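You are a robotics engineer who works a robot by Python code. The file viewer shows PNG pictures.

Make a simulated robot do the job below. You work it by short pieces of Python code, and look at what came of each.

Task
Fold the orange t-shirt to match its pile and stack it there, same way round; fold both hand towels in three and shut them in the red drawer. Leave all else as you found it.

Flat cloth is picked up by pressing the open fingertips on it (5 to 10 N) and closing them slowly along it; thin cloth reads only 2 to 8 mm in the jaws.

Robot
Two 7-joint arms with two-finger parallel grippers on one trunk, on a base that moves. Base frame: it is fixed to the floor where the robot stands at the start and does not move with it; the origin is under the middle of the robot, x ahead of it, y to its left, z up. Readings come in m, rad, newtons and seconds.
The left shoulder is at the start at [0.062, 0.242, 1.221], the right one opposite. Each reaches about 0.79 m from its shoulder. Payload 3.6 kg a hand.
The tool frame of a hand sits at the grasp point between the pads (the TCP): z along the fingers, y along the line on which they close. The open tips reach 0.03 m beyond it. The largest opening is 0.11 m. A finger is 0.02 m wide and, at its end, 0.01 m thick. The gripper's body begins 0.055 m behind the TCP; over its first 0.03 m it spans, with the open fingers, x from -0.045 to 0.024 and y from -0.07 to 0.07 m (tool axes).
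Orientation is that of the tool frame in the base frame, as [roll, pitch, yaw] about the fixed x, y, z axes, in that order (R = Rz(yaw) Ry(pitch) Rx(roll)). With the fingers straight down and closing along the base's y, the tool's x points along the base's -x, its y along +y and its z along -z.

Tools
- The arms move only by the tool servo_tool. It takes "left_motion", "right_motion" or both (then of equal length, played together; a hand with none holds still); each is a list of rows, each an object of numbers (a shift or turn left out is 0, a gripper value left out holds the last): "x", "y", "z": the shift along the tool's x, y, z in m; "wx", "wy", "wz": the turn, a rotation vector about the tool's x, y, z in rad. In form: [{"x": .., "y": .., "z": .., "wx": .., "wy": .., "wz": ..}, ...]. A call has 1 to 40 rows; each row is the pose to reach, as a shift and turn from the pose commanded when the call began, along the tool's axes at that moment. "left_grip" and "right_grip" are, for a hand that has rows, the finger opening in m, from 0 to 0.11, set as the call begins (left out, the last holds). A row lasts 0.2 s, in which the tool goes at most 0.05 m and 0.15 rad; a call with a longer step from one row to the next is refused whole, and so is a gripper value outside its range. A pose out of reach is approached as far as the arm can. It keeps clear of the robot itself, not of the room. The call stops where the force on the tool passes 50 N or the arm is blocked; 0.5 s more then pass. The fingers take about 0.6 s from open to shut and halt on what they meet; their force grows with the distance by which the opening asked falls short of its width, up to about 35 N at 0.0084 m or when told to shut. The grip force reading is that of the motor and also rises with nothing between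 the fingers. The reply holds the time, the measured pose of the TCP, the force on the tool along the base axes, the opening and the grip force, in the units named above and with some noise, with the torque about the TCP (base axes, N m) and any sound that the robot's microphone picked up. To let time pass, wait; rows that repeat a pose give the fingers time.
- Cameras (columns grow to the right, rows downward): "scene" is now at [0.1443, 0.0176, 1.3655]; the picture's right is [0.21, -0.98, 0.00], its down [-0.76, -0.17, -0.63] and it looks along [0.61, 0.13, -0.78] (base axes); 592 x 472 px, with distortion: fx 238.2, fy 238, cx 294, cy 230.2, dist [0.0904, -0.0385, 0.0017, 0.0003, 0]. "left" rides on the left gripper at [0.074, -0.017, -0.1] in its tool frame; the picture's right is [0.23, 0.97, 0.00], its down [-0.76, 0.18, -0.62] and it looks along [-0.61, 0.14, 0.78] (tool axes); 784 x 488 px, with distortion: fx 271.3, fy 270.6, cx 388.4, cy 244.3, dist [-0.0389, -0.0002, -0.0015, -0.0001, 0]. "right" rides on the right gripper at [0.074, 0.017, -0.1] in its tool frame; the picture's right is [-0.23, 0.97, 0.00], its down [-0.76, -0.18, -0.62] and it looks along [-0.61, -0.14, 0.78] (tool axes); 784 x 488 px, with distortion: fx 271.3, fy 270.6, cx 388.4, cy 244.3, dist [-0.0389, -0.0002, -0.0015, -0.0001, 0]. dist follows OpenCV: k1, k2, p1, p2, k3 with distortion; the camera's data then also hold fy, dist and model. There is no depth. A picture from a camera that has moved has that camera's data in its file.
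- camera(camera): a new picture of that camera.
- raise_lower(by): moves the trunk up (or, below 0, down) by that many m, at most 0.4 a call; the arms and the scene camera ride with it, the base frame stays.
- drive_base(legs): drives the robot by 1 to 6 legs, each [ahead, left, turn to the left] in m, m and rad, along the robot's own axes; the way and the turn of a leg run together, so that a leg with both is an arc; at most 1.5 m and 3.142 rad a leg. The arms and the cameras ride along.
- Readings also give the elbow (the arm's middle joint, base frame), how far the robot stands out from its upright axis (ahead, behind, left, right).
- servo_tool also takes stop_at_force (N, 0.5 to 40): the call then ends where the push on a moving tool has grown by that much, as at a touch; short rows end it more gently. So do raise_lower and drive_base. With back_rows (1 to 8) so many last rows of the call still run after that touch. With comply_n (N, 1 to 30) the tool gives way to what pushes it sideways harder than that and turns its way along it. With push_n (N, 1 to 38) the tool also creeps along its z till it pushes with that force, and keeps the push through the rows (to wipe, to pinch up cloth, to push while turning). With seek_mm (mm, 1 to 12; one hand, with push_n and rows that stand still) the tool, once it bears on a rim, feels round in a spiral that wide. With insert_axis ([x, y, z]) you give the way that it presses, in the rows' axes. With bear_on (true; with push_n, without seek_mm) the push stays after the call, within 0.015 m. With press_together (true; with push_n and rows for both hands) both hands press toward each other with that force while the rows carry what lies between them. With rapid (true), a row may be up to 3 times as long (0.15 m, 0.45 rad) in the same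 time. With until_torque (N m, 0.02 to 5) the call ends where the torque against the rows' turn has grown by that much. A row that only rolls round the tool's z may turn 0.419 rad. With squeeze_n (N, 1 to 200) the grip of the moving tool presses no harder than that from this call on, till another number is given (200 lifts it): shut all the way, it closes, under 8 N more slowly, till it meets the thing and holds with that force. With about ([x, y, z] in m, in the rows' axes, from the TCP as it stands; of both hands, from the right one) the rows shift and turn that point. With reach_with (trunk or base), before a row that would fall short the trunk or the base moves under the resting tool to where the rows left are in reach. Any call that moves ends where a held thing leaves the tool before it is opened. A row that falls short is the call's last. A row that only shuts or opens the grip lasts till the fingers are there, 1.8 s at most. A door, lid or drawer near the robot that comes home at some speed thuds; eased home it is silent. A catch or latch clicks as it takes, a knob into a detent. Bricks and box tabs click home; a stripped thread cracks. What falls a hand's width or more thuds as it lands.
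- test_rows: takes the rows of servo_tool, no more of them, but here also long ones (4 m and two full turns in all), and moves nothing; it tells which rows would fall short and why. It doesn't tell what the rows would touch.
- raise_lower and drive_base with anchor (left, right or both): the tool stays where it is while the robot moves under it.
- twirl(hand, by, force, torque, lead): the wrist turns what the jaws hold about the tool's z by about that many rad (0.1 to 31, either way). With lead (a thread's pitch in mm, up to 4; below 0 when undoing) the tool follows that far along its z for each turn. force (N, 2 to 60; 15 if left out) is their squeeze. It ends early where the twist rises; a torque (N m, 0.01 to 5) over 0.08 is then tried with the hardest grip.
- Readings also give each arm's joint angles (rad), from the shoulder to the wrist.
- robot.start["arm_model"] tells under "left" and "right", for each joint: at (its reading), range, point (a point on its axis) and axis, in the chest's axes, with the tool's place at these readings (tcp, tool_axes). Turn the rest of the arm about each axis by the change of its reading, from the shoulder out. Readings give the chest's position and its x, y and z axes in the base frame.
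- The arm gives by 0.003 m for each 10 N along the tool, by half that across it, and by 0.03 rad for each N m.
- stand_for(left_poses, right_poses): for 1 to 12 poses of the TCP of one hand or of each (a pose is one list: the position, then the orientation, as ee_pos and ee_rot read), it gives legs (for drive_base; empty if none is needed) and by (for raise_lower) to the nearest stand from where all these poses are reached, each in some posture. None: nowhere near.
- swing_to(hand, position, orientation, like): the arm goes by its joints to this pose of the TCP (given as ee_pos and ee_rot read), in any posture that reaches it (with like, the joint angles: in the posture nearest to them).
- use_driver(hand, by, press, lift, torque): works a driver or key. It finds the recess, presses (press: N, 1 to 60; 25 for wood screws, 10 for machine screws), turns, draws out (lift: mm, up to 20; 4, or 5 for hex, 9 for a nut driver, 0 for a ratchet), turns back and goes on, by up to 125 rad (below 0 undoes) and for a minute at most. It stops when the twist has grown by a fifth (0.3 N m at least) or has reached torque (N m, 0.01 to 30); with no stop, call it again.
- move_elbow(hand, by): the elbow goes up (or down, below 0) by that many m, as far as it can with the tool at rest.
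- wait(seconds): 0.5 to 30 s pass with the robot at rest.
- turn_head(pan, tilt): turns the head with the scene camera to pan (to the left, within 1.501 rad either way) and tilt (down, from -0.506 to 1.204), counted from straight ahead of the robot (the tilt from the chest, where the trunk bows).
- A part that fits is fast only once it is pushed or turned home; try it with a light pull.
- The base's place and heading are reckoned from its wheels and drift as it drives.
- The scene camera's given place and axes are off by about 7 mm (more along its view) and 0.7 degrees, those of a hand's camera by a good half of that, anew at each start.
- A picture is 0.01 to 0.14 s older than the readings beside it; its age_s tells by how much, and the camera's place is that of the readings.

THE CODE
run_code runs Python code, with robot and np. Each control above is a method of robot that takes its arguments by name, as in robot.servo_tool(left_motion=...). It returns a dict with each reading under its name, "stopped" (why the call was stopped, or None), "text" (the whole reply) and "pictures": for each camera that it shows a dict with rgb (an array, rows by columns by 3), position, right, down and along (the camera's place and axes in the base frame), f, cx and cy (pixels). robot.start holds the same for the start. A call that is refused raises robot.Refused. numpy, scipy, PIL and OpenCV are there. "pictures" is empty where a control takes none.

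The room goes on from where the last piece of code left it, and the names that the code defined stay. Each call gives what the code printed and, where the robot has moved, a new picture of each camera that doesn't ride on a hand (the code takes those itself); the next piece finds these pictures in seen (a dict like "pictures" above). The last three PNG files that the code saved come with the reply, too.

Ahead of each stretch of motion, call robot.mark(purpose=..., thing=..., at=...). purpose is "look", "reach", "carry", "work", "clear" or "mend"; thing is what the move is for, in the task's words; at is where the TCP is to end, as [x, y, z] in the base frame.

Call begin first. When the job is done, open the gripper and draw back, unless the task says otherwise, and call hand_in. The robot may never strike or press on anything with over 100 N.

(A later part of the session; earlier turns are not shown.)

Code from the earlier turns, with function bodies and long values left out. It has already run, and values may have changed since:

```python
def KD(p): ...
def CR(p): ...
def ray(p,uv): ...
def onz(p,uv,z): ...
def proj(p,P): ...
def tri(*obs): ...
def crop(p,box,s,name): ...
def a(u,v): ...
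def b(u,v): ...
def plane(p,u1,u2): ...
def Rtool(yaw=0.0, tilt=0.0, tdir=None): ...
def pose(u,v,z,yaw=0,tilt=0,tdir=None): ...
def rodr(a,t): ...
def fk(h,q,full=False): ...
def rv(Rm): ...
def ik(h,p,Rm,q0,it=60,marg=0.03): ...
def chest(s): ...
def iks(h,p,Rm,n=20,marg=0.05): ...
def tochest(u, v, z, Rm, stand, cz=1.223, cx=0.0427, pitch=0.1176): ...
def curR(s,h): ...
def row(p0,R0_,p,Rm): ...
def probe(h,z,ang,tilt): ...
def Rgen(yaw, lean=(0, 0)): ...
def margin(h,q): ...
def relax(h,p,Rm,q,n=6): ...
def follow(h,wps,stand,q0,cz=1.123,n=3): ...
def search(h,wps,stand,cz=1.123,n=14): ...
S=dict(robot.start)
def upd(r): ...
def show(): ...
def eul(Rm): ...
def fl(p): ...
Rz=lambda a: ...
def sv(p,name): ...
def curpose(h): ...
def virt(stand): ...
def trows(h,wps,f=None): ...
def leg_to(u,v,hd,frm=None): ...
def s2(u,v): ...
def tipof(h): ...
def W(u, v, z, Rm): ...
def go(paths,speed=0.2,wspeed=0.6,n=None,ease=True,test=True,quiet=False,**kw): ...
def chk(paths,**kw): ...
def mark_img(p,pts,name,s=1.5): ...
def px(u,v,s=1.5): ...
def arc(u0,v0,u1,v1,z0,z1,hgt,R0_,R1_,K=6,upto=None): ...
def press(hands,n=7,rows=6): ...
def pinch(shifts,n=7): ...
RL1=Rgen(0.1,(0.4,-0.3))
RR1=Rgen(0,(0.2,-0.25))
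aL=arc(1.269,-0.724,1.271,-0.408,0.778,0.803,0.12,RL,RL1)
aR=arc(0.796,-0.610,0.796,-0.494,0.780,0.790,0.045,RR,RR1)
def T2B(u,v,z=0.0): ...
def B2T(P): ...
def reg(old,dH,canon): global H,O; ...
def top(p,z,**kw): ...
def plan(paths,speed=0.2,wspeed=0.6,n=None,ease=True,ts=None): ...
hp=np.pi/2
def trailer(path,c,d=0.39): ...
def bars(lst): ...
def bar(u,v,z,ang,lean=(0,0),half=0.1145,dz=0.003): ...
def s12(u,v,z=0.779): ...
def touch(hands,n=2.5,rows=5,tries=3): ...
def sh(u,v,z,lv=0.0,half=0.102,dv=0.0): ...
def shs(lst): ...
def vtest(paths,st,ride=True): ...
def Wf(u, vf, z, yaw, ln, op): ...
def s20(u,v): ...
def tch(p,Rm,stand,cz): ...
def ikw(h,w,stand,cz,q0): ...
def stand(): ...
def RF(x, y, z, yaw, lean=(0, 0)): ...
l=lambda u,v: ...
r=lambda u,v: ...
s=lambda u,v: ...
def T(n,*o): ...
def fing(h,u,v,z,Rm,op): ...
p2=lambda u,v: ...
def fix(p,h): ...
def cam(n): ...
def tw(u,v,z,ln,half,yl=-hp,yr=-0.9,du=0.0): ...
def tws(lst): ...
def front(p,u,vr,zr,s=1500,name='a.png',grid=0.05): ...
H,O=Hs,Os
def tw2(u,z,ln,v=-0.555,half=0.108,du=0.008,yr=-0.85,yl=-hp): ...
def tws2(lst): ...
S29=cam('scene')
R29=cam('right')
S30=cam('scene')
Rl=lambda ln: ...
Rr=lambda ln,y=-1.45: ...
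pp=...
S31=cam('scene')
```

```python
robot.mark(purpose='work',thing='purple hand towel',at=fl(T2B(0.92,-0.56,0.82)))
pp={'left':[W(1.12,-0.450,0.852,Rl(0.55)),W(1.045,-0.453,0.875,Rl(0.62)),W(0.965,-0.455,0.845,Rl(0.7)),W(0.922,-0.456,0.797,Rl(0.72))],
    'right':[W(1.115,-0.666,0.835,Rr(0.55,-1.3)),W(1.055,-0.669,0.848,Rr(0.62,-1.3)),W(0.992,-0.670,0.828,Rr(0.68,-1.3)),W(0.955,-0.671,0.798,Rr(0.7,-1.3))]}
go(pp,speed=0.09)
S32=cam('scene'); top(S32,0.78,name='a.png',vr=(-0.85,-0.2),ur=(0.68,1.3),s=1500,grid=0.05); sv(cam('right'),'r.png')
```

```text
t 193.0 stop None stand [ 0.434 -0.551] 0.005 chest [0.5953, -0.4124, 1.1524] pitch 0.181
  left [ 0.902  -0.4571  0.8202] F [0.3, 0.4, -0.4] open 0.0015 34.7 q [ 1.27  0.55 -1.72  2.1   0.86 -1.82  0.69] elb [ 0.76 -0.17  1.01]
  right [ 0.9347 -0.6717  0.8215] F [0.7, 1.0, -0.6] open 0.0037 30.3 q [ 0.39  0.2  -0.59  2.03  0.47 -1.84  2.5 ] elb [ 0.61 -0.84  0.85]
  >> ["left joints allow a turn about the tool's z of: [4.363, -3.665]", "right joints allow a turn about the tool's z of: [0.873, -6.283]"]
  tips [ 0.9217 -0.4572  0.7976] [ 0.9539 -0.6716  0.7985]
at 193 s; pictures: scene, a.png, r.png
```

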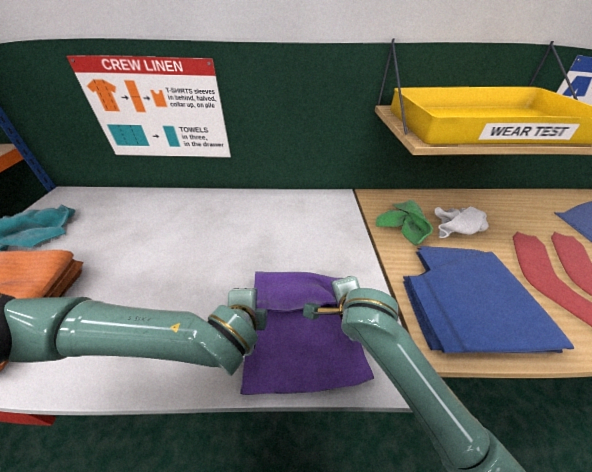

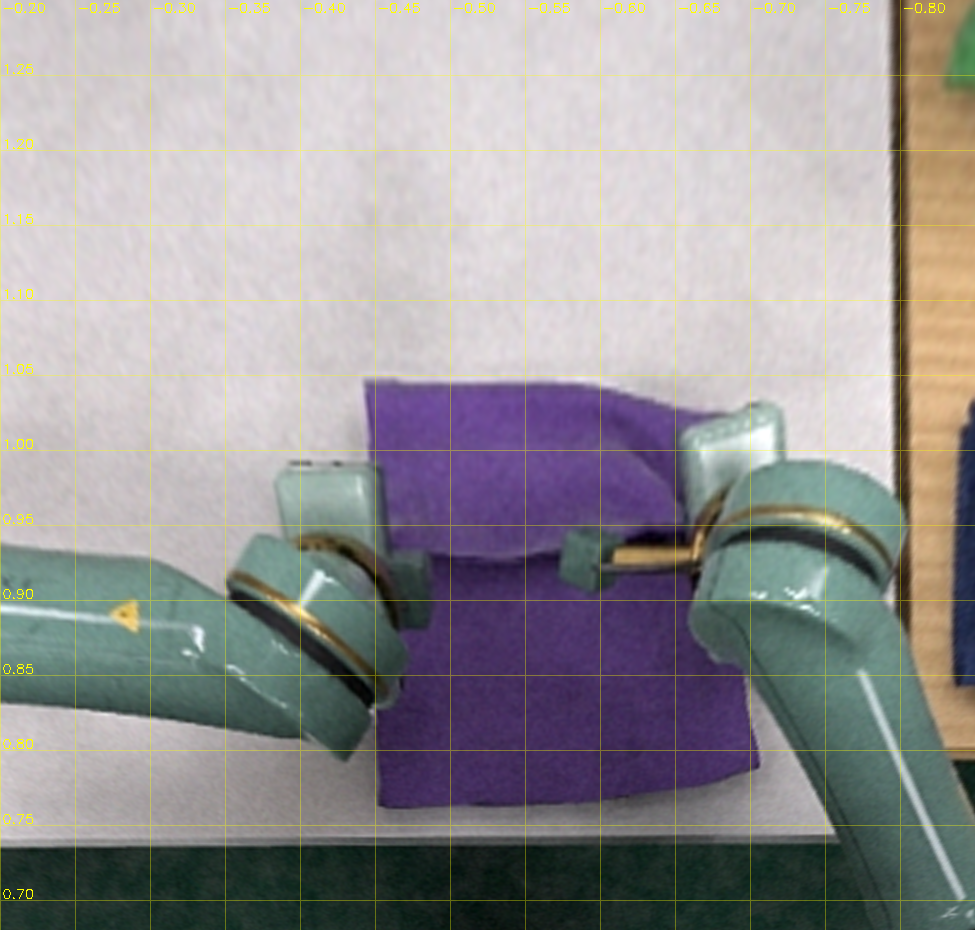

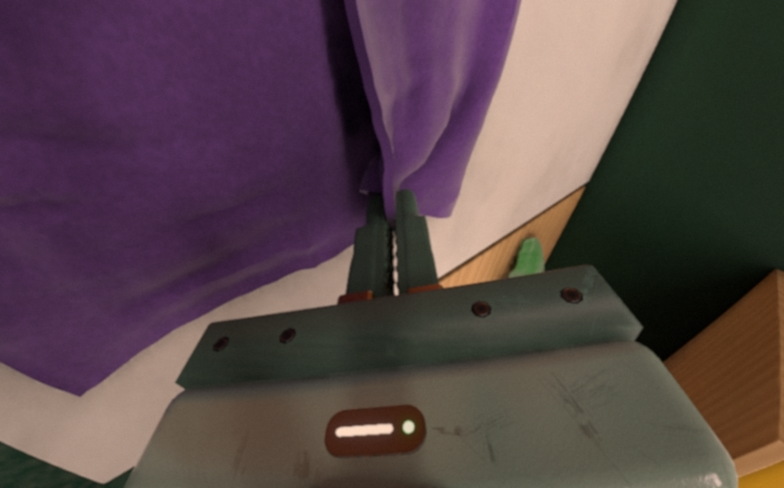

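```python
robot.mark(purpose='clear',thing='purple hand towel',at=fl(T2B(0.87,-0.56,0.87)))
go({'left':[W(0.915,-0.456,0.803,Rl(0.7)),W(0.888,-0.456,0.815,Rl(0.6))],'right':[W(0.945,-0.674,0.805,Rr(0.68,-1.3)),W(0.91,-0.68,0.82,Rr(0.55,-1.3))]},n=6,left_grip=0.025,right_grip=0.025,quiet=True)
robot.mark(purpose='reach',thing='purple hand towel',at=fl(T2B(0.79,-0.575,0.81)))
RL=Rgen(-hp); RR=Rgen(hp)
go({'left':[W(0.85,-0.44,0.865,Rl(0.3)),W(0.79,-0.462,0.835,RL)],'right':[W(0.86,-0.71,0.89,Rgen(0,(0.2,0))),W(0.80,-0.688,0.835,RR)]},speed=0.2,wspeed=0.7,left_grip=0.034,right_grip=0.034)
S33=cam('scene'); top(S33,0.778,name='a.png',vr=(-0.85,-0.2),ur=(0.68,1.3),s=1500,grid=0.05); L33=cam('left');R33=cam('right'); sv(L33,'l.png'); sv(R33,'r.png')
```

```text
t 200.6 stop None stand [ 0.434 -0.551] 0.005 chest [0.5956, -0.4124, 1.1519] pitch 0.181
  left [ 0.7907 -0.4627  0.8645] F [0.0, -0.2, -0.1] open 0.0337 0.1 q [ 1.44  0.55 -1.59  2.2   1.88 -1.93  0.71] elb [ 0.79 -0.17  1.06]
  right [ 0.8    -0.6868  0.8656] F [0.3, 0.4, -0.3] open 0.0337 0.1 q [ 1.01  0.62 -1.11  2.24  2.02 -2.44  0.76] elb [ 0.73 -0.96  0.98]
  >> ["left joints allow a turn about the tool's z of: [4.014, -2.443]", "right joints allow a turn about the tool's z of: [2.443, -4.014]"]
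  tips [ 0.7906 -0.4626  0.8345] [ 0.7999 -0.6868  0.8356]
at 201 s; pictures: scene, a.png, l.png, r.png
```

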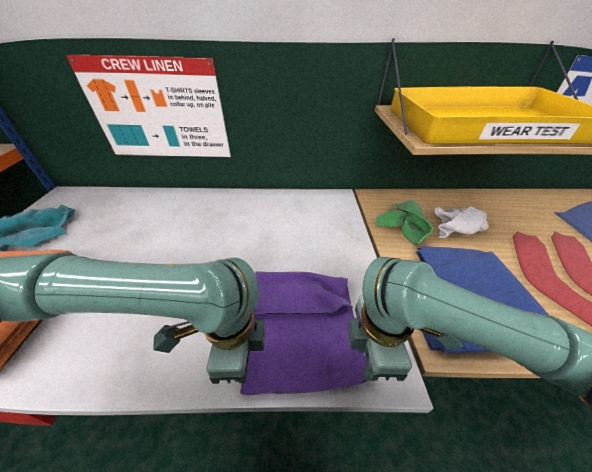

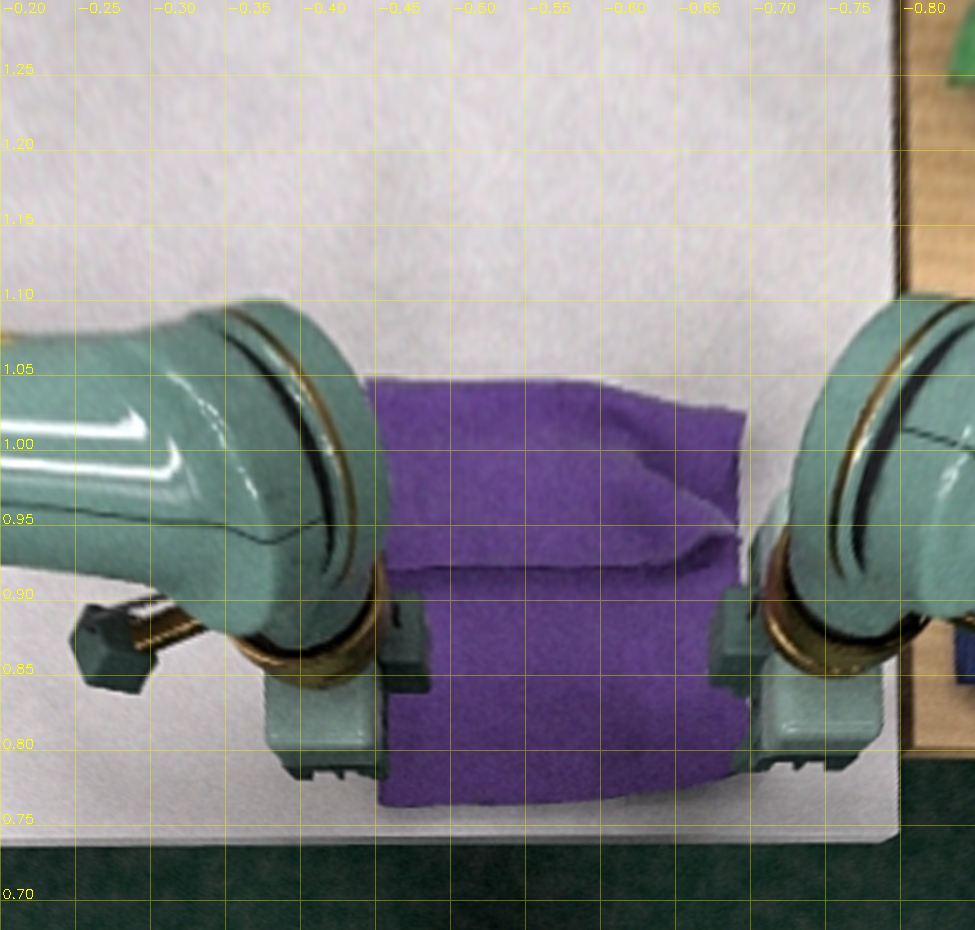

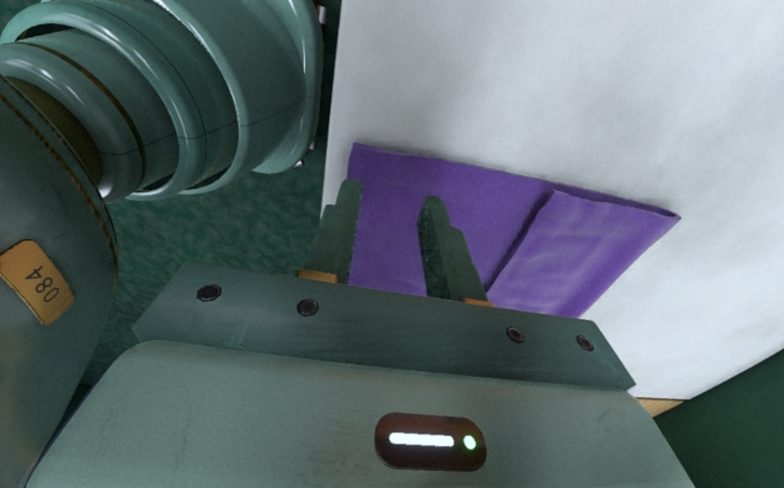

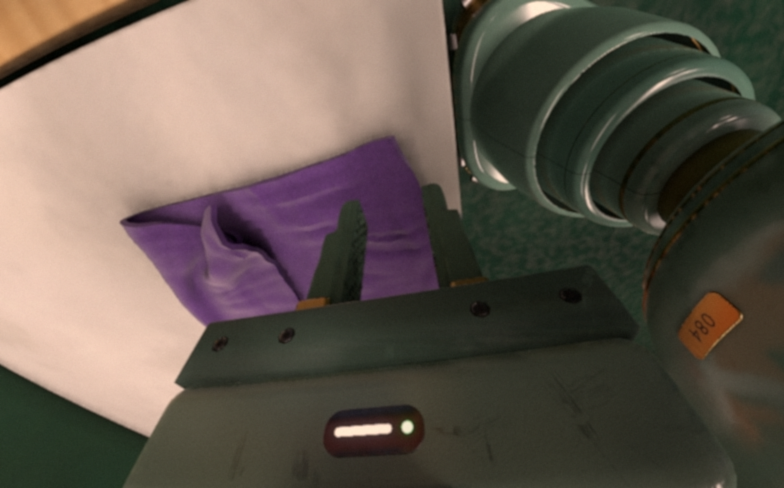

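```python
cl=B2T(onz(L33,[(353,143),(553,189),(682,217)],0.777)); cr=B2T(onz(R33,[(392,137),(416,180),(120,221),(209,205)],0.779)); print(cl,cr)
op=0.028
go({'left':[W(cl[0,0]+0.006+op/2,cl[0,1]-0.014,0.779,RL)],'right':[W(cr[0,0]+0.002+op/2,cr[0,1]+0.016,0.783,RR)]},speed=0.08,left_grip=op,right_grip=op,quiet=True)
press(('left','right'),rows=5)
crop(cam('left'),(250,80,550,280),3,'l.png'); crop(cam('right'),(250,80,550,280),3,'r.png')
```

```text
[[ 0.7622 -0.451   0.777 ]
 [ 0.9159 -0.4488  0.777 ]
 [ 1.0419 -0.4437  0.777 ]] [[ 0.7964 -0.7106  0.779 ]
 [ 0.7862 -0.6767  0.779 ]
 [ 1.0339 -0.6998  0.779 ]
 [ 0.9484 -0.6944  0.779 ]]
t 203.3 stop None stand [ 0.434 -0.551] 0.005 chest [0.5946, -0.4124, 1.1525] pitch 0.18
  left [ 0.7819 -0.4649  0.8017] F [-1.4, 0.9, 7.0] open 0.0275 0.0 q [ 1.27  0.54 -1.63  2.13  1.65 -1.85  0.62] elb [ 0.77 -0.18  1.02]
  right [ 0.8127 -0.6953  0.807 ] F [1.2, -0.3, 7.2] open 0.0277 0.0 q [ 0.78  0.59 -1.    2.12  1.74 -2.37  0.5 ] elb [ 0.69 -0.95  0.93]
  >> ["left joints allow a turn about the tool's z of: [3.665, -2.269]", "right joints allow a turn about the tool's z of: [2.443, -3.665]"]
  tips [ 0.7819 -0.4651  0.7717] [ 0.8129 -0.6953  0.777 ]
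at 203 s; pictures: scene, l.png, r.png
```

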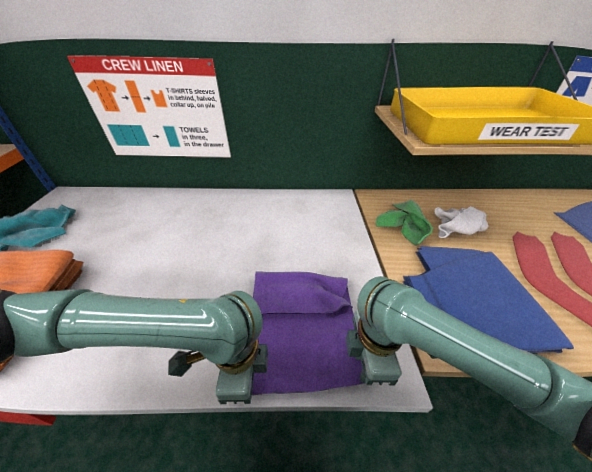

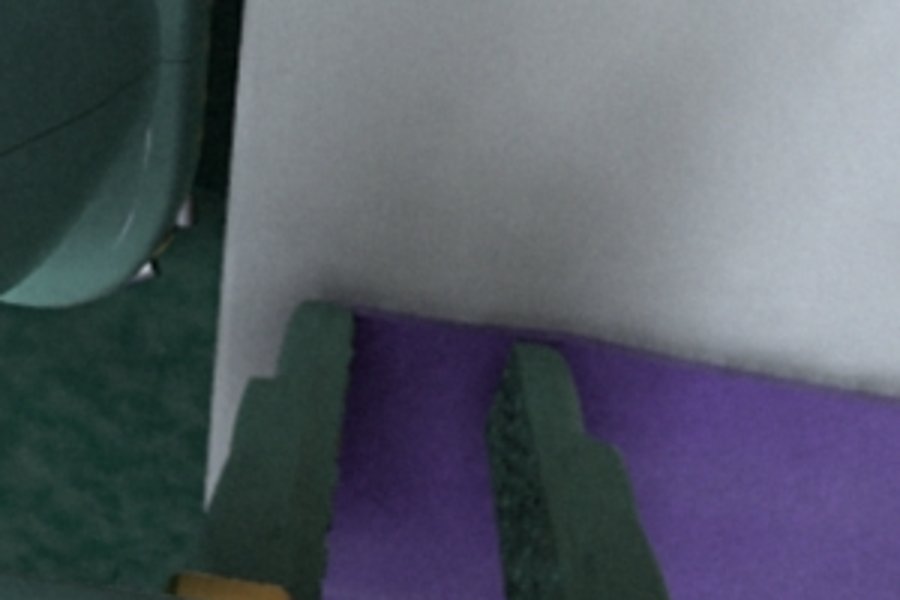

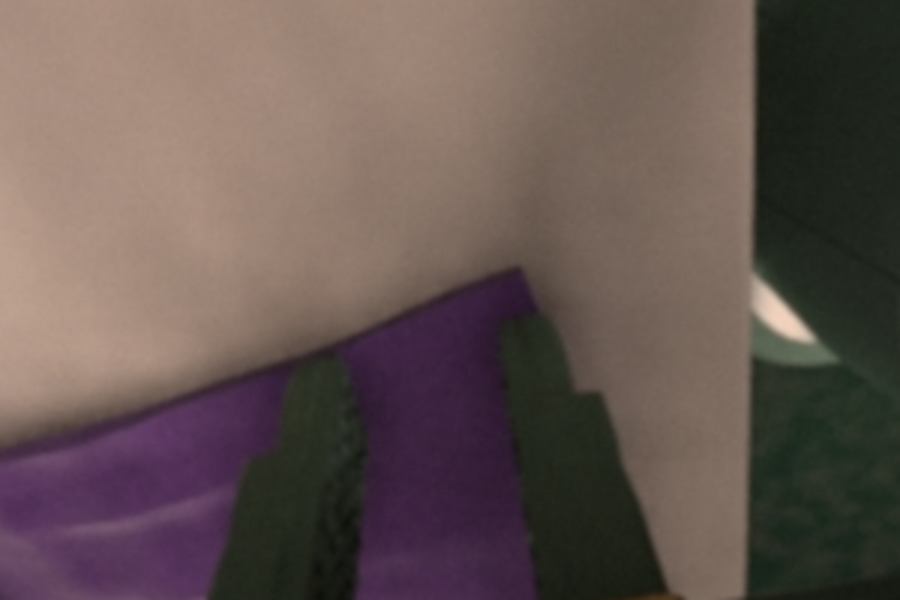

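```python
robot.mark(purpose='work',thing='purple hand towel',at=fl(T2B(1.0,-0.575,0.82)))
pinch({'left':0.010,'right':-0.010})
assert min(S['left_opening'],S['right_opening'])>0.001
tl,tr=tipof('left'),tipof('right')
RL1=Rgen(-hp,(-0.2,0)); RR1=Rgen(hp,(-0.2,0))
aL=arc(tl[0],tl[1],1.006,-0.461,0.776,0.790,0.085,RL,RL1); aR=arc(tr[0],tr[1],0.990,-0.690,0.781,0.797,0.063,RR,RR1)
chk({'left':aL,'right':aR},speed=0.1)
go({'left':aL,'right':aR},speed=0.1)
S34=cam('scene'); top(S34,0.782,name='a.png',vr=(-0.85,-0.2),ur=(0.68,1.3),s=1500,grid=0.05); sv(cam('left'),'l.png'); sv(cam('right'),'r.png')
```

```text
t 204.8 stop None stand [ 0.434 -0.551] 0.005 chest [0.5943, -0.4124, 1.1524] pitch 0.18
  left [ 0.7907 -0.4655  0.8021] F [-1.8, -0.2, 6.4] open 0.0 2.6 q [ 1.27  0.54 -1.62  2.1   1.65 -1.84  0.59] elb [ 0.77 -0.18  1.02]
  right [ 0.8217 -0.695   0.8073] F [-1.8, 0.0, 6.9] open 0.0 27.3 q [ 0.79  0.58 -0.99  2.09  1.74 -2.36  0.47] elb [ 0.69 -0.94  0.93]
  >> ["left joints allow a turn about the tool's z of: [3.491, -2.443]", "right joints allow a turn about the tool's z of: [2.443, -3.491]"]
  tips [ 0.7907 -0.4658  0.7721] [ 0.8218 -0.695   0.7773]
Traceback (most recent call last):
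  File "code90", line 4, in <module>
    assert min(S['left_opening'],S['right_opening'])>0.001
           ^^^^^^^^^^^^^^^^^^^^^^^^^^^^^^^^^^^^^^^^^^^^^^^
AssertionError
at 205 s; pictures: scene
```

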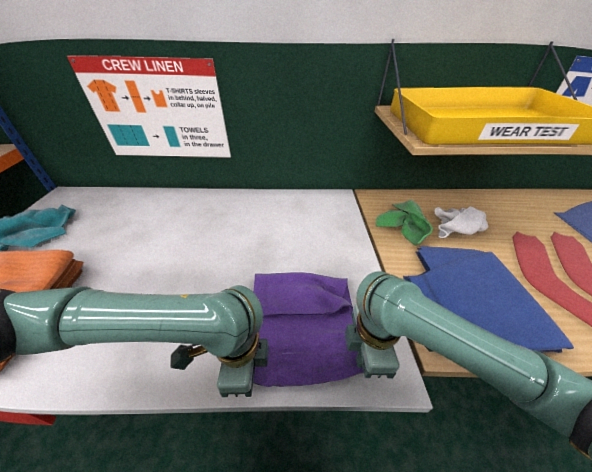

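```python
crop(cam('left'),(250,80,550,280),3,'l.png'); crop(cam('right'),(250,80,550,280),3,'r.png')
S34=cam('scene'); top(S34,0.778,name='a.png',vr=(-0.85,-0.2),ur=(0.68,1.3),s=1500,grid=0.05);
```

```text
at 205 s; pictures: l.png, r.png, a.png
```

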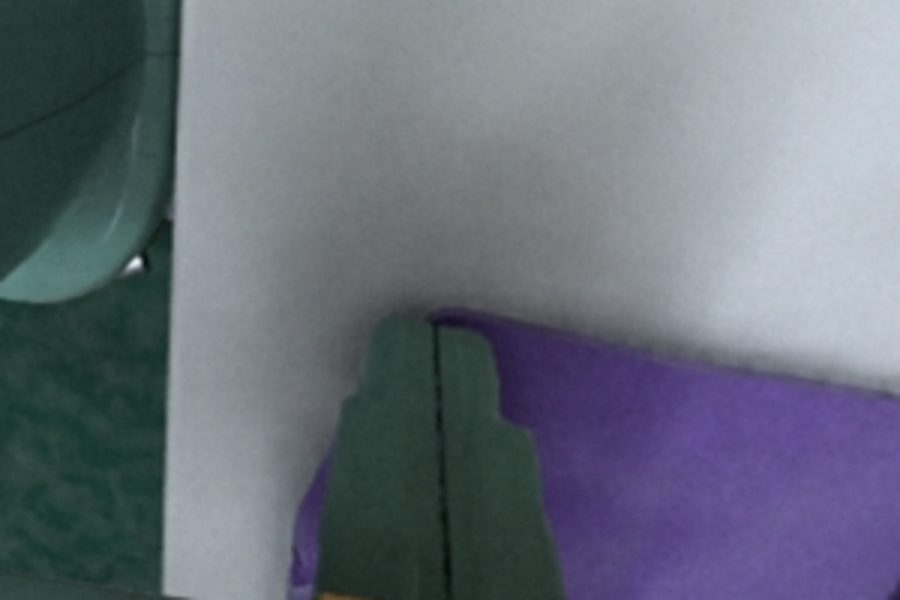

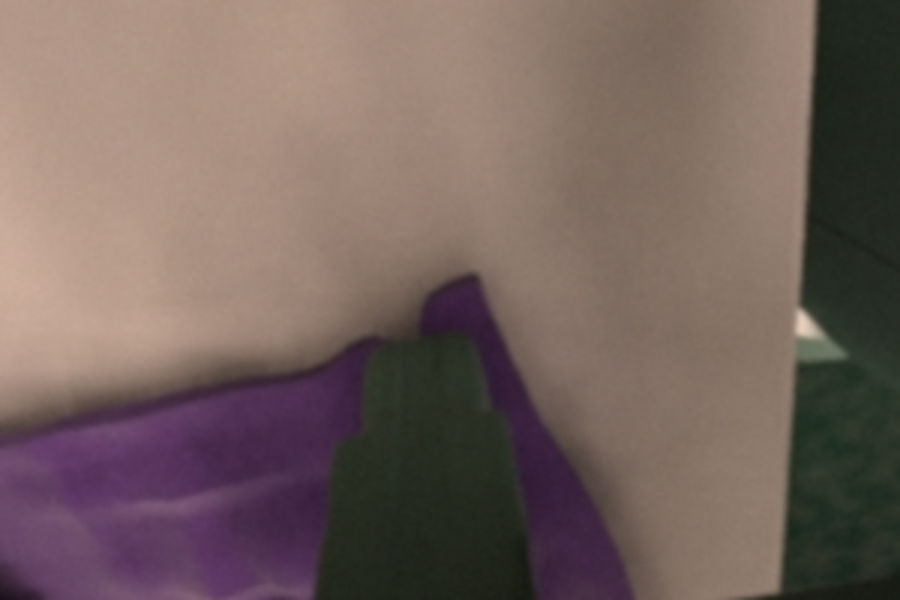

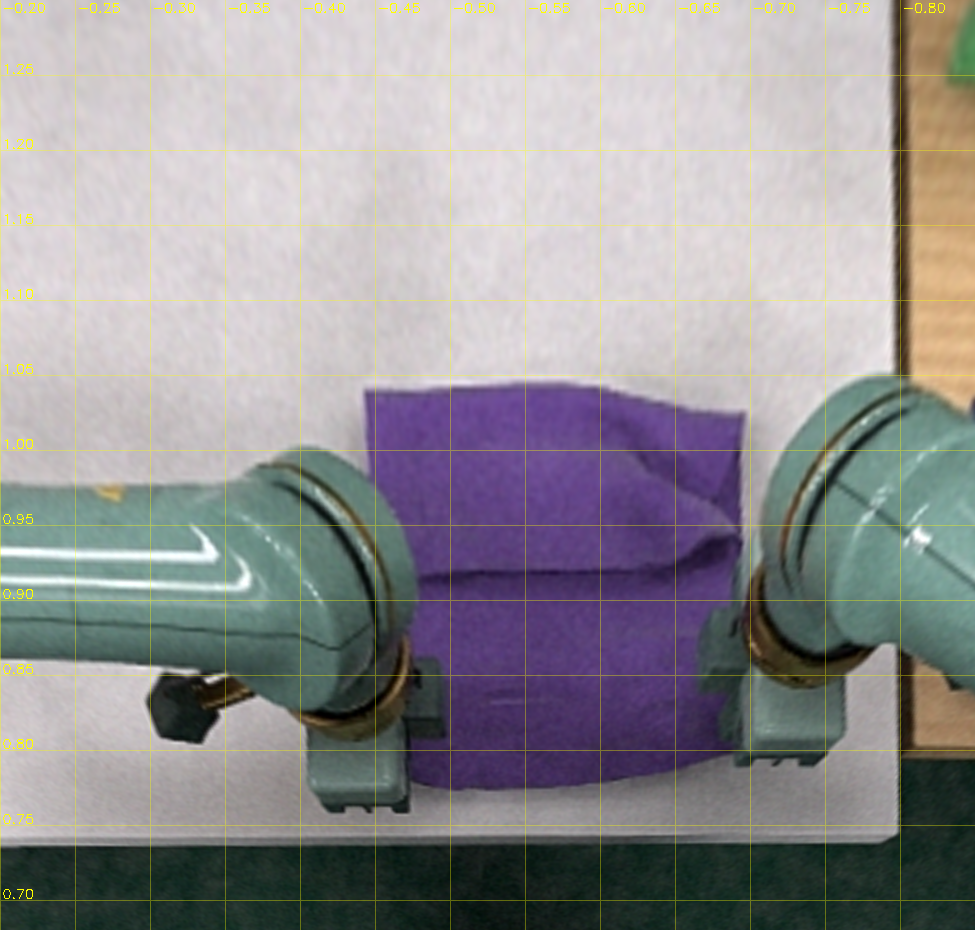

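```python
robot.mark(purpose='mend',thing='purple hand towel',at=fl(T2B(0.80,-0.575,0.805)))
upd(robot.servo_tool(left_motion=[{'y':-0.009*k,'z':-0.0005} for k in (0.5,1,1)],right_motion=[{'y':0.009*k,'z':-0.0005} for k in (0.5,1,1)],left_grip=0.028,right_grip=0.028))
go({'left':[W(0.786,-0.467,0.787,RL)],'right':[W(0.815,-0.692,0.791,RR)]},n=1,quiet=True)
L35=cam('left');R35=cam('right'); crop(L35,(250,80,550,280),3,'l.png'); crop(R35,(250,80,550,280),3,'r.png')
S34=cam('scene'); top(S34,0.778,name='a.png',vr=(-0.85,-0.2),ur=(0.68,1.3),s=1500,grid=0.05); show()
```

```text
t 206.3 stop None stand [ 0.434 -0.551] 0.005 chest [0.5952, -0.4123, 1.1521] pitch 0.181
  left [ 0.7851 -0.466   0.8148] F [0.0, -0.1, 0.1] open 0.0279 0.0 q [ 1.31  0.53 -1.63  2.14  1.7  -1.87  0.65] elb [ 0.77 -0.18  1.03]
  right [ 0.814  -0.692   0.8191] F [0.3, 0.3, 0.0] open 0.0279 0.1 q [ 0.84  0.59 -1.03  2.13  1.81 -2.38  0.55] elb [ 0.7  -0.95  0.94]
  >> ["left joints allow a turn about the tool's z of: [3.665, -2.269]", "right joints allow a turn about the tool's z of: [2.443, -3.665]"]
at 206 s; pictures: scene, l.png, r.png, a.png
```

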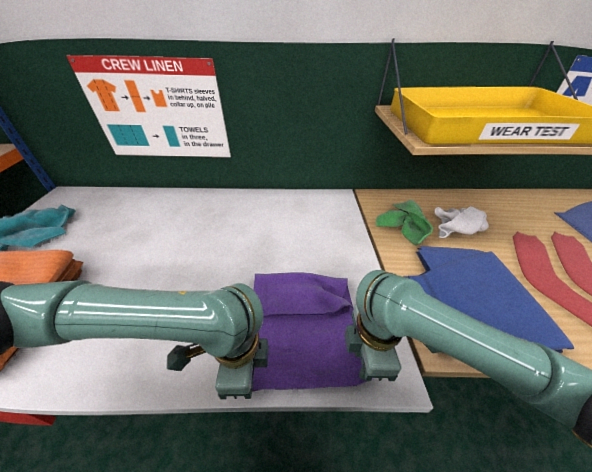

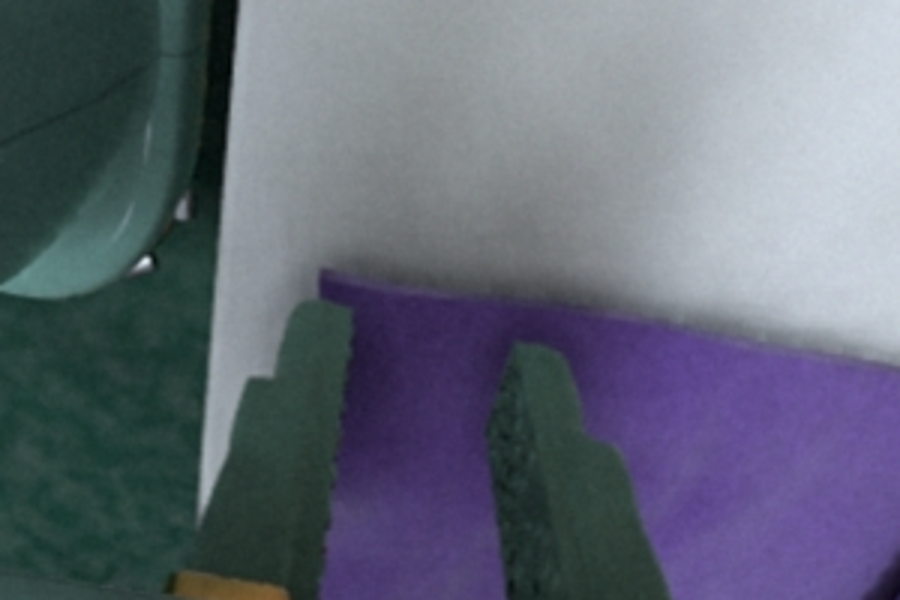

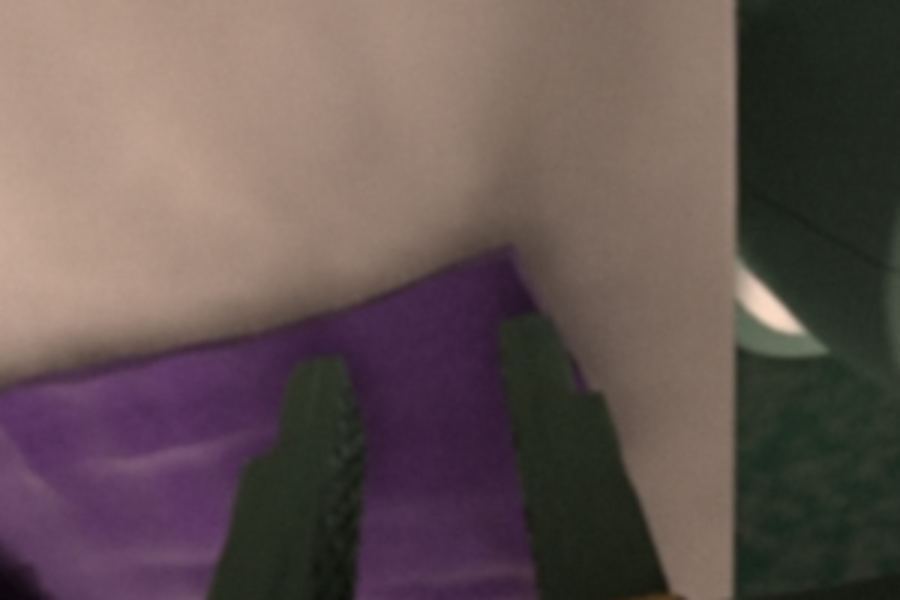

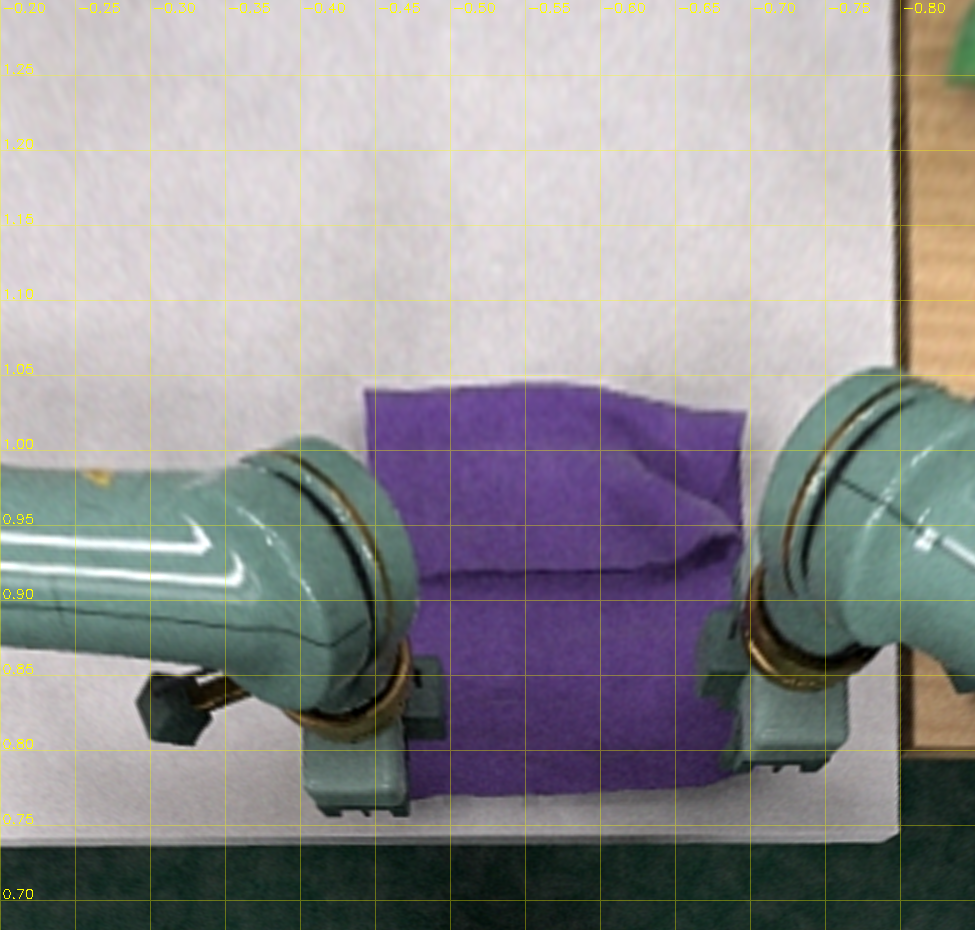

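```python
go({'left':[W(0.794,-0.471,0.784,RL),W(0.794,-0.472,0.776,RL)],'right':[W(0.819,-0.682,0.788,RR),W(0.819,-0.680,0.781,RR)]},n=3,left_grip=0.044,right_grip=0.044,quiet=True)
press(('left','right'),rows=4)
pinch({'left':0.016,'right':-0.016})
crop(cam('left'),(250,80,550,280),3,'l.png'); crop(cam('right'),(250,80,550,280),3,'r.png')
```

```text
t 208.3 stop None stand [ 0.434 -0.551] 0.005 chest [0.5947, -0.4123, 1.1524] pitch 0.18
  left [ 0.7943 -0.4721  0.8016] F [-1.0, 0.9, 7.6] open 0.044 0.1 q [ 1.28  0.51 -1.62  2.07  1.66 -1.84  0.6 ] elb [ 0.77 -0.18  1.02]
  right [ 0.8196 -0.6802  0.807 ] F [1.1, -0.7, 6.1] open 0.044 0.0 q [ 0.82  0.55 -1.04  2.08  1.74 -2.36  0.52] elb [ 0.7  -0.94  0.93]
  >> ["left joints allow a turn about the tool's z of: [3.665, -2.269]", "right joints allow a turn about the tool's z of: [2.443, -3.665]"]
  tips [ 0.7942 -0.4722  0.7716] [ 0.8197 -0.6802  0.777 ]
t 210.0 stop None stand [ 0.434 -0.551] 0.005 chest [0.5943, -0.4124, 1.1522] pitch 0.18
  left [ 0.8096 -0.4726  0.8017] F [-1.6, -0.3, 6.6] open 0.0042 35.6 q [ 1.29  0.5  -1.61  2.02  1.68 -1.84  0.55] elb [ 0.78 -0.19  1.02]
  right [ 0.8346 -0.6796  0.8073] F [-1.7, 0.6, 6.4] open 0.0042 35.1 q [ 0.84  0.53 -1.02  2.02  1.74 -2.34  0.46] elb [ 0.7  -0.93  0.93]
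  >> ["left joints allow a turn about the tool's z of: [3.491, -2.443]", "right joints allow a turn about the tool's z of: [2.618, -3.491]"]
  tips [ 0.8096 -0.4725  0.7717] [ 0.8346 -0.6793  0.7773]
at 210 s; pictures: scene, l.png, r.png
```

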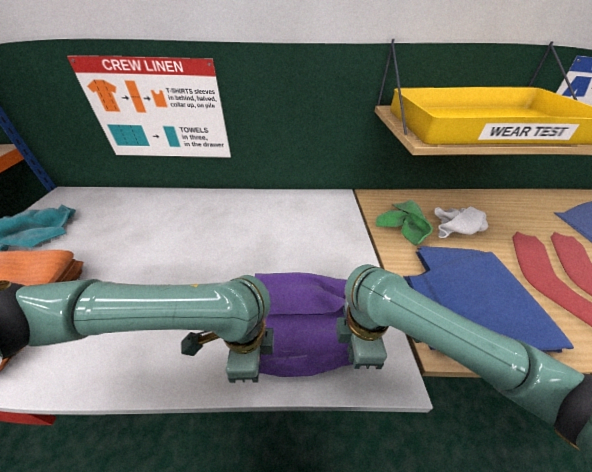

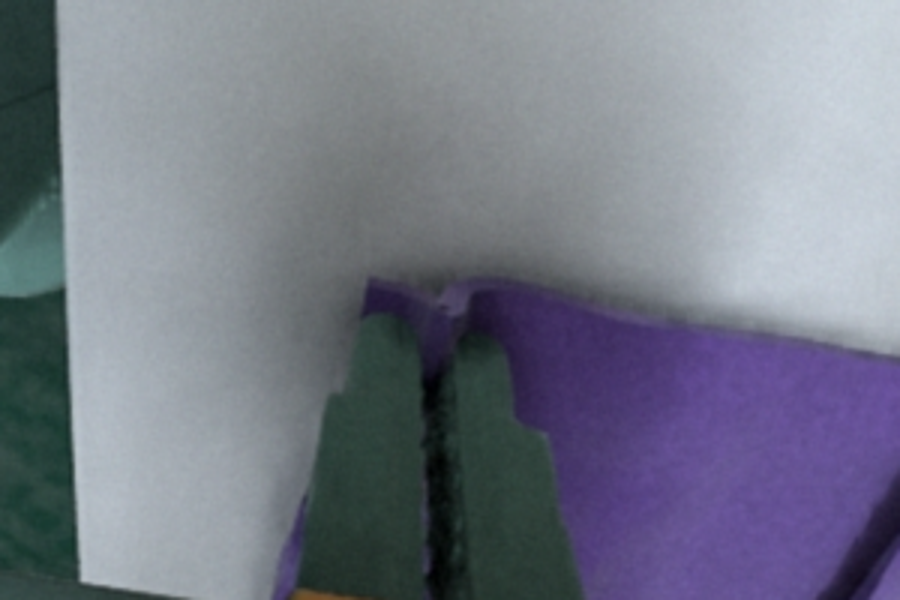

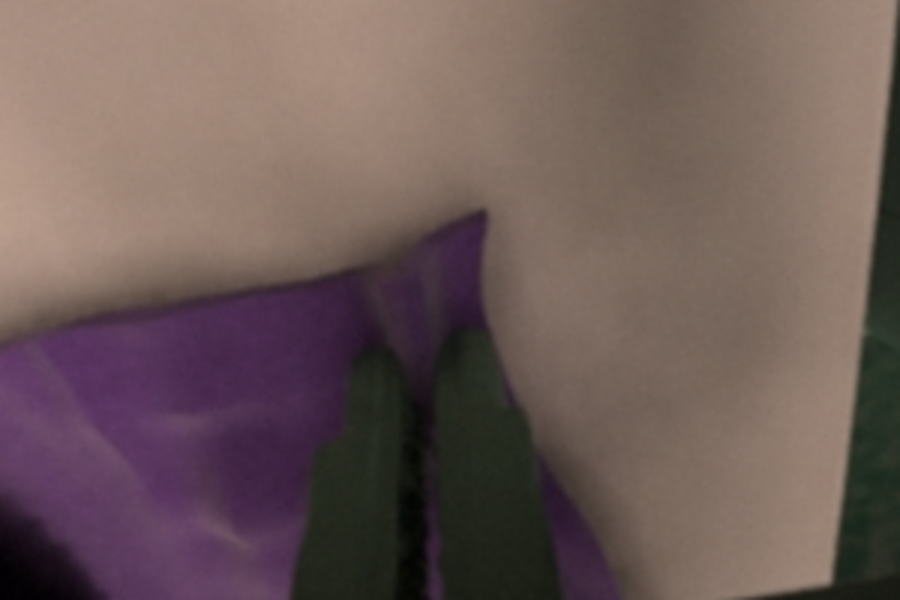

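```python
robot.mark(purpose='work',thing='purple hand towel',at=fl(T2B(0.985,-0.575,0.82)))
tl,tr=tipof('left'),tipof('right')
RL1=Rgen(-hp,(-0.25,0)); RR1=Rgen(hp,(-0.25,0))
aL=arc(tl[0],tl[1],0.988,-0.468,0.776,0.787,0.068,RL,RL1); aR=arc(tr[0],tr[1],0.977,-0.676,0.781,0.796,0.05,RR,RR1)
chk({'left':aL,'right':aR},speed=0.1)
go({'left':aL,'right':aR},speed=0.1)
S34=cam('scene'); top(S34,0.782,name='a.png',vr=(-0.85,-0.2),ur=(0.68,1.3),s=1500,grid=0.05); sv(cam('left'),'l.png'); sv(cam('right'),'r.png')
```

```text
13 every row is in reach
t 213.0 stop None stand [ 0.434 -0.551] 0.005 chest [0.5952, -0.4122, 1.1522] pitch 0.181
  left [ 0.9964 -0.4676  0.8137] F [0.6, -0.4, 2.6] open 0.0042 34.8 q [ 1.41  0.14 -1.43  0.88  2.07 -1.97 -0.2 ] elb [ 0.81 -0.3   1.05]
  right [ 0.9848 -0.6759  0.8234] F [-0.4, 0.4, 2.0] open 0.0042 35.4 q [ 1.19  0.21 -0.96  1.08  1.92 -2.38  0.02] elb [ 0.79 -0.84  1.  ]
  >> ["left joints allow a turn about the tool's z of: [2.793, -3.491]", "right joints allow a turn about the tool's z of: [3.142, -3.142]"]
  tips [ 0.989  -0.4678  0.7846] [ 0.9773 -0.676   0.7943]
at 213 s; pictures: scene, a.png, l.png, r.png
```

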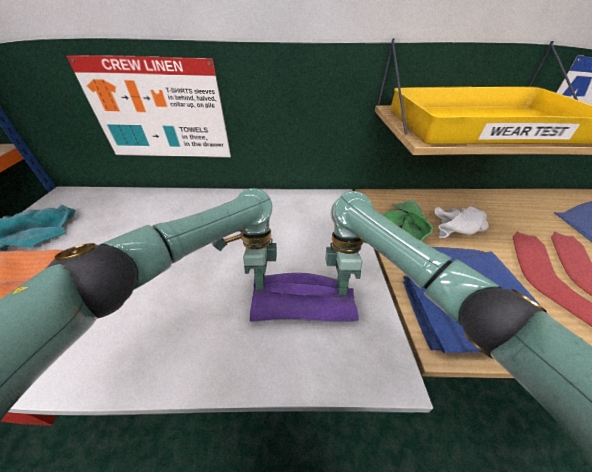

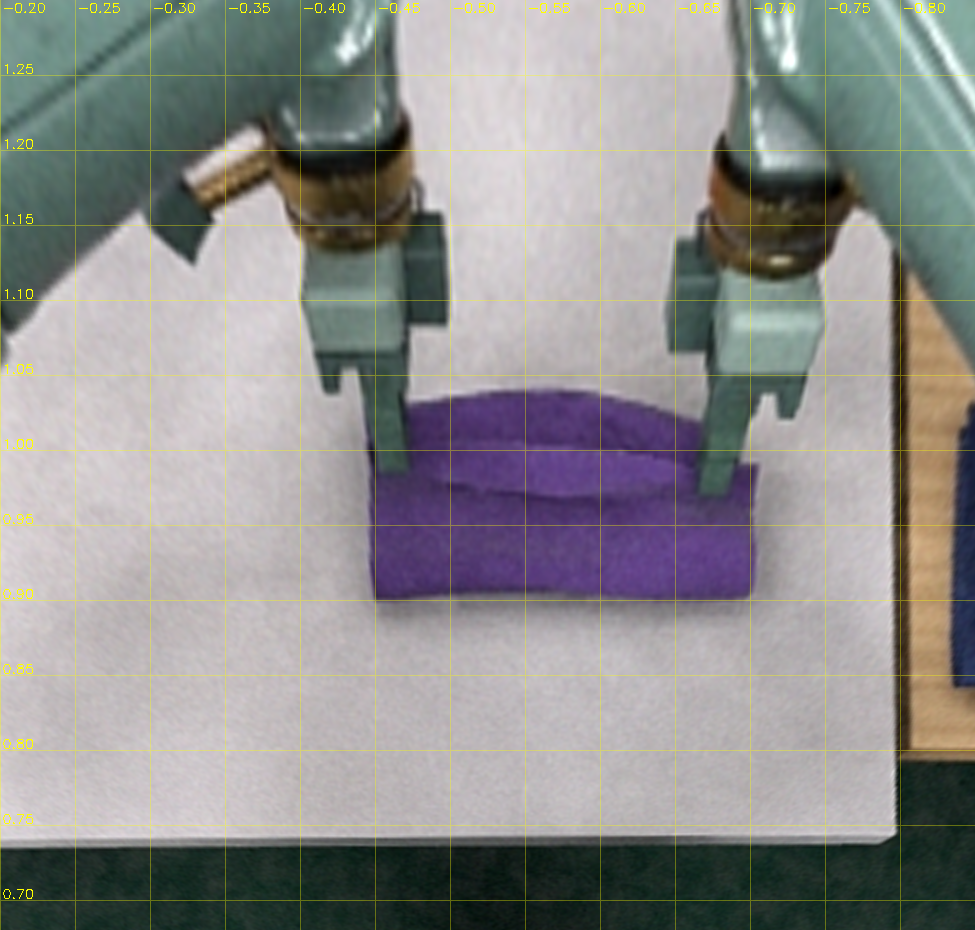

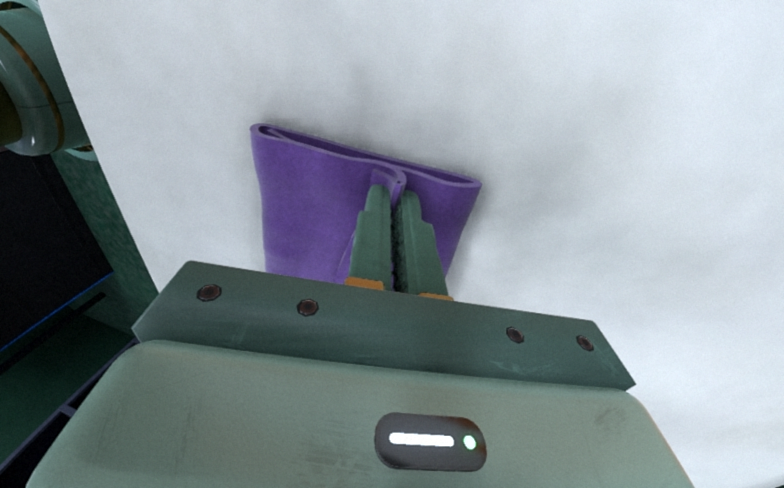

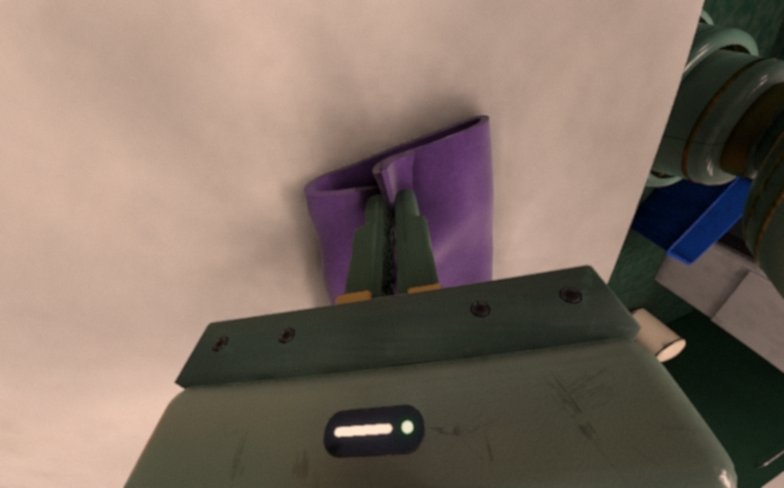

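```python
def Wu(uf,v,z,yaw,ln,op):
    # place the -u fingertip at (uf,v,z)
    Rm=Rgen(yaw,(ln,0)); y=Rm[:,1]; y=y if (Rz(-H)@y)[0]>0 else -y
    return (T2B(uf,v,z)+(op/2+0.005)*y-0.03*Rm[:,2],Rm)
op=0.024
pp={'left':[Wu(0.982,-0.468,0.788,-hp,0.0,op),Wu(0.998,-0.467,0.786,-hp,0.22,op),Wu(1.034,-0.466,0.784,-hp,0.35,op),Wu(1.04,-0.466,0.81,-hp,0.35,op),Wu(0.98,-0.42,0.92,-hp,0.3,op)],
    'right':[Wu(0.970,-0.676,0.797,hp,0.0,op),Wu(0.986,-0.676,0.794,hp,0.22,op),Wu(1.022,-0.676,0.790,hp,0.35,op),Wu(1.03,-0.676,0.815,hp,0.35,op),Wu(0.98,-0.72,0.92,hp,0.3,op)]}
go(pp,speed=0.08,wspeed=0.45,left_grip=op,right_grip=op)
S36=cam('scene'); top(S36,0.785,name='a.png',vr=(-0.85,-0.2),ur=(0.68,1.3),s=1500,grid=0.05); crop(cam('left'),(150,50,600,330),2,'l.png'); crop(cam('right'),(200,50,650,330),2,'r.png')
```

```text
t 217.1 stop None stand [ 0.434 -0.551] 0.005 chest [0.5954, -0.4121, 1.1525] pitch 0.181
  left [ 0.9871 -0.4201  0.9536] F [0.2, 0.2, -0.7] open 0.0242 0.0 q [ 1.6   0.57 -1.42  1.76  1.78 -1.88  0.2 ] elb [ 0.79 -0.17  1.11]
  right [ 0.9872 -0.7199  0.9531] F [0.5, 0.3, -0.4] open 0.0242 0.1 q [ 1.21  0.52 -0.88  1.8   1.77 -2.35  0.23] elb [ 0.77 -0.93  1.02]
  >> ["left joints allow a turn about the tool's z of: [3.316, -2.793]", "right joints allow a turn about the tool's z of: [2.793, -3.316]"]
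  tips [ 0.996  -0.42    0.9249] [ 0.9962 -0.7199  0.9245]
at 217 s; pictures: scene, a.png, l.png, r.png
```

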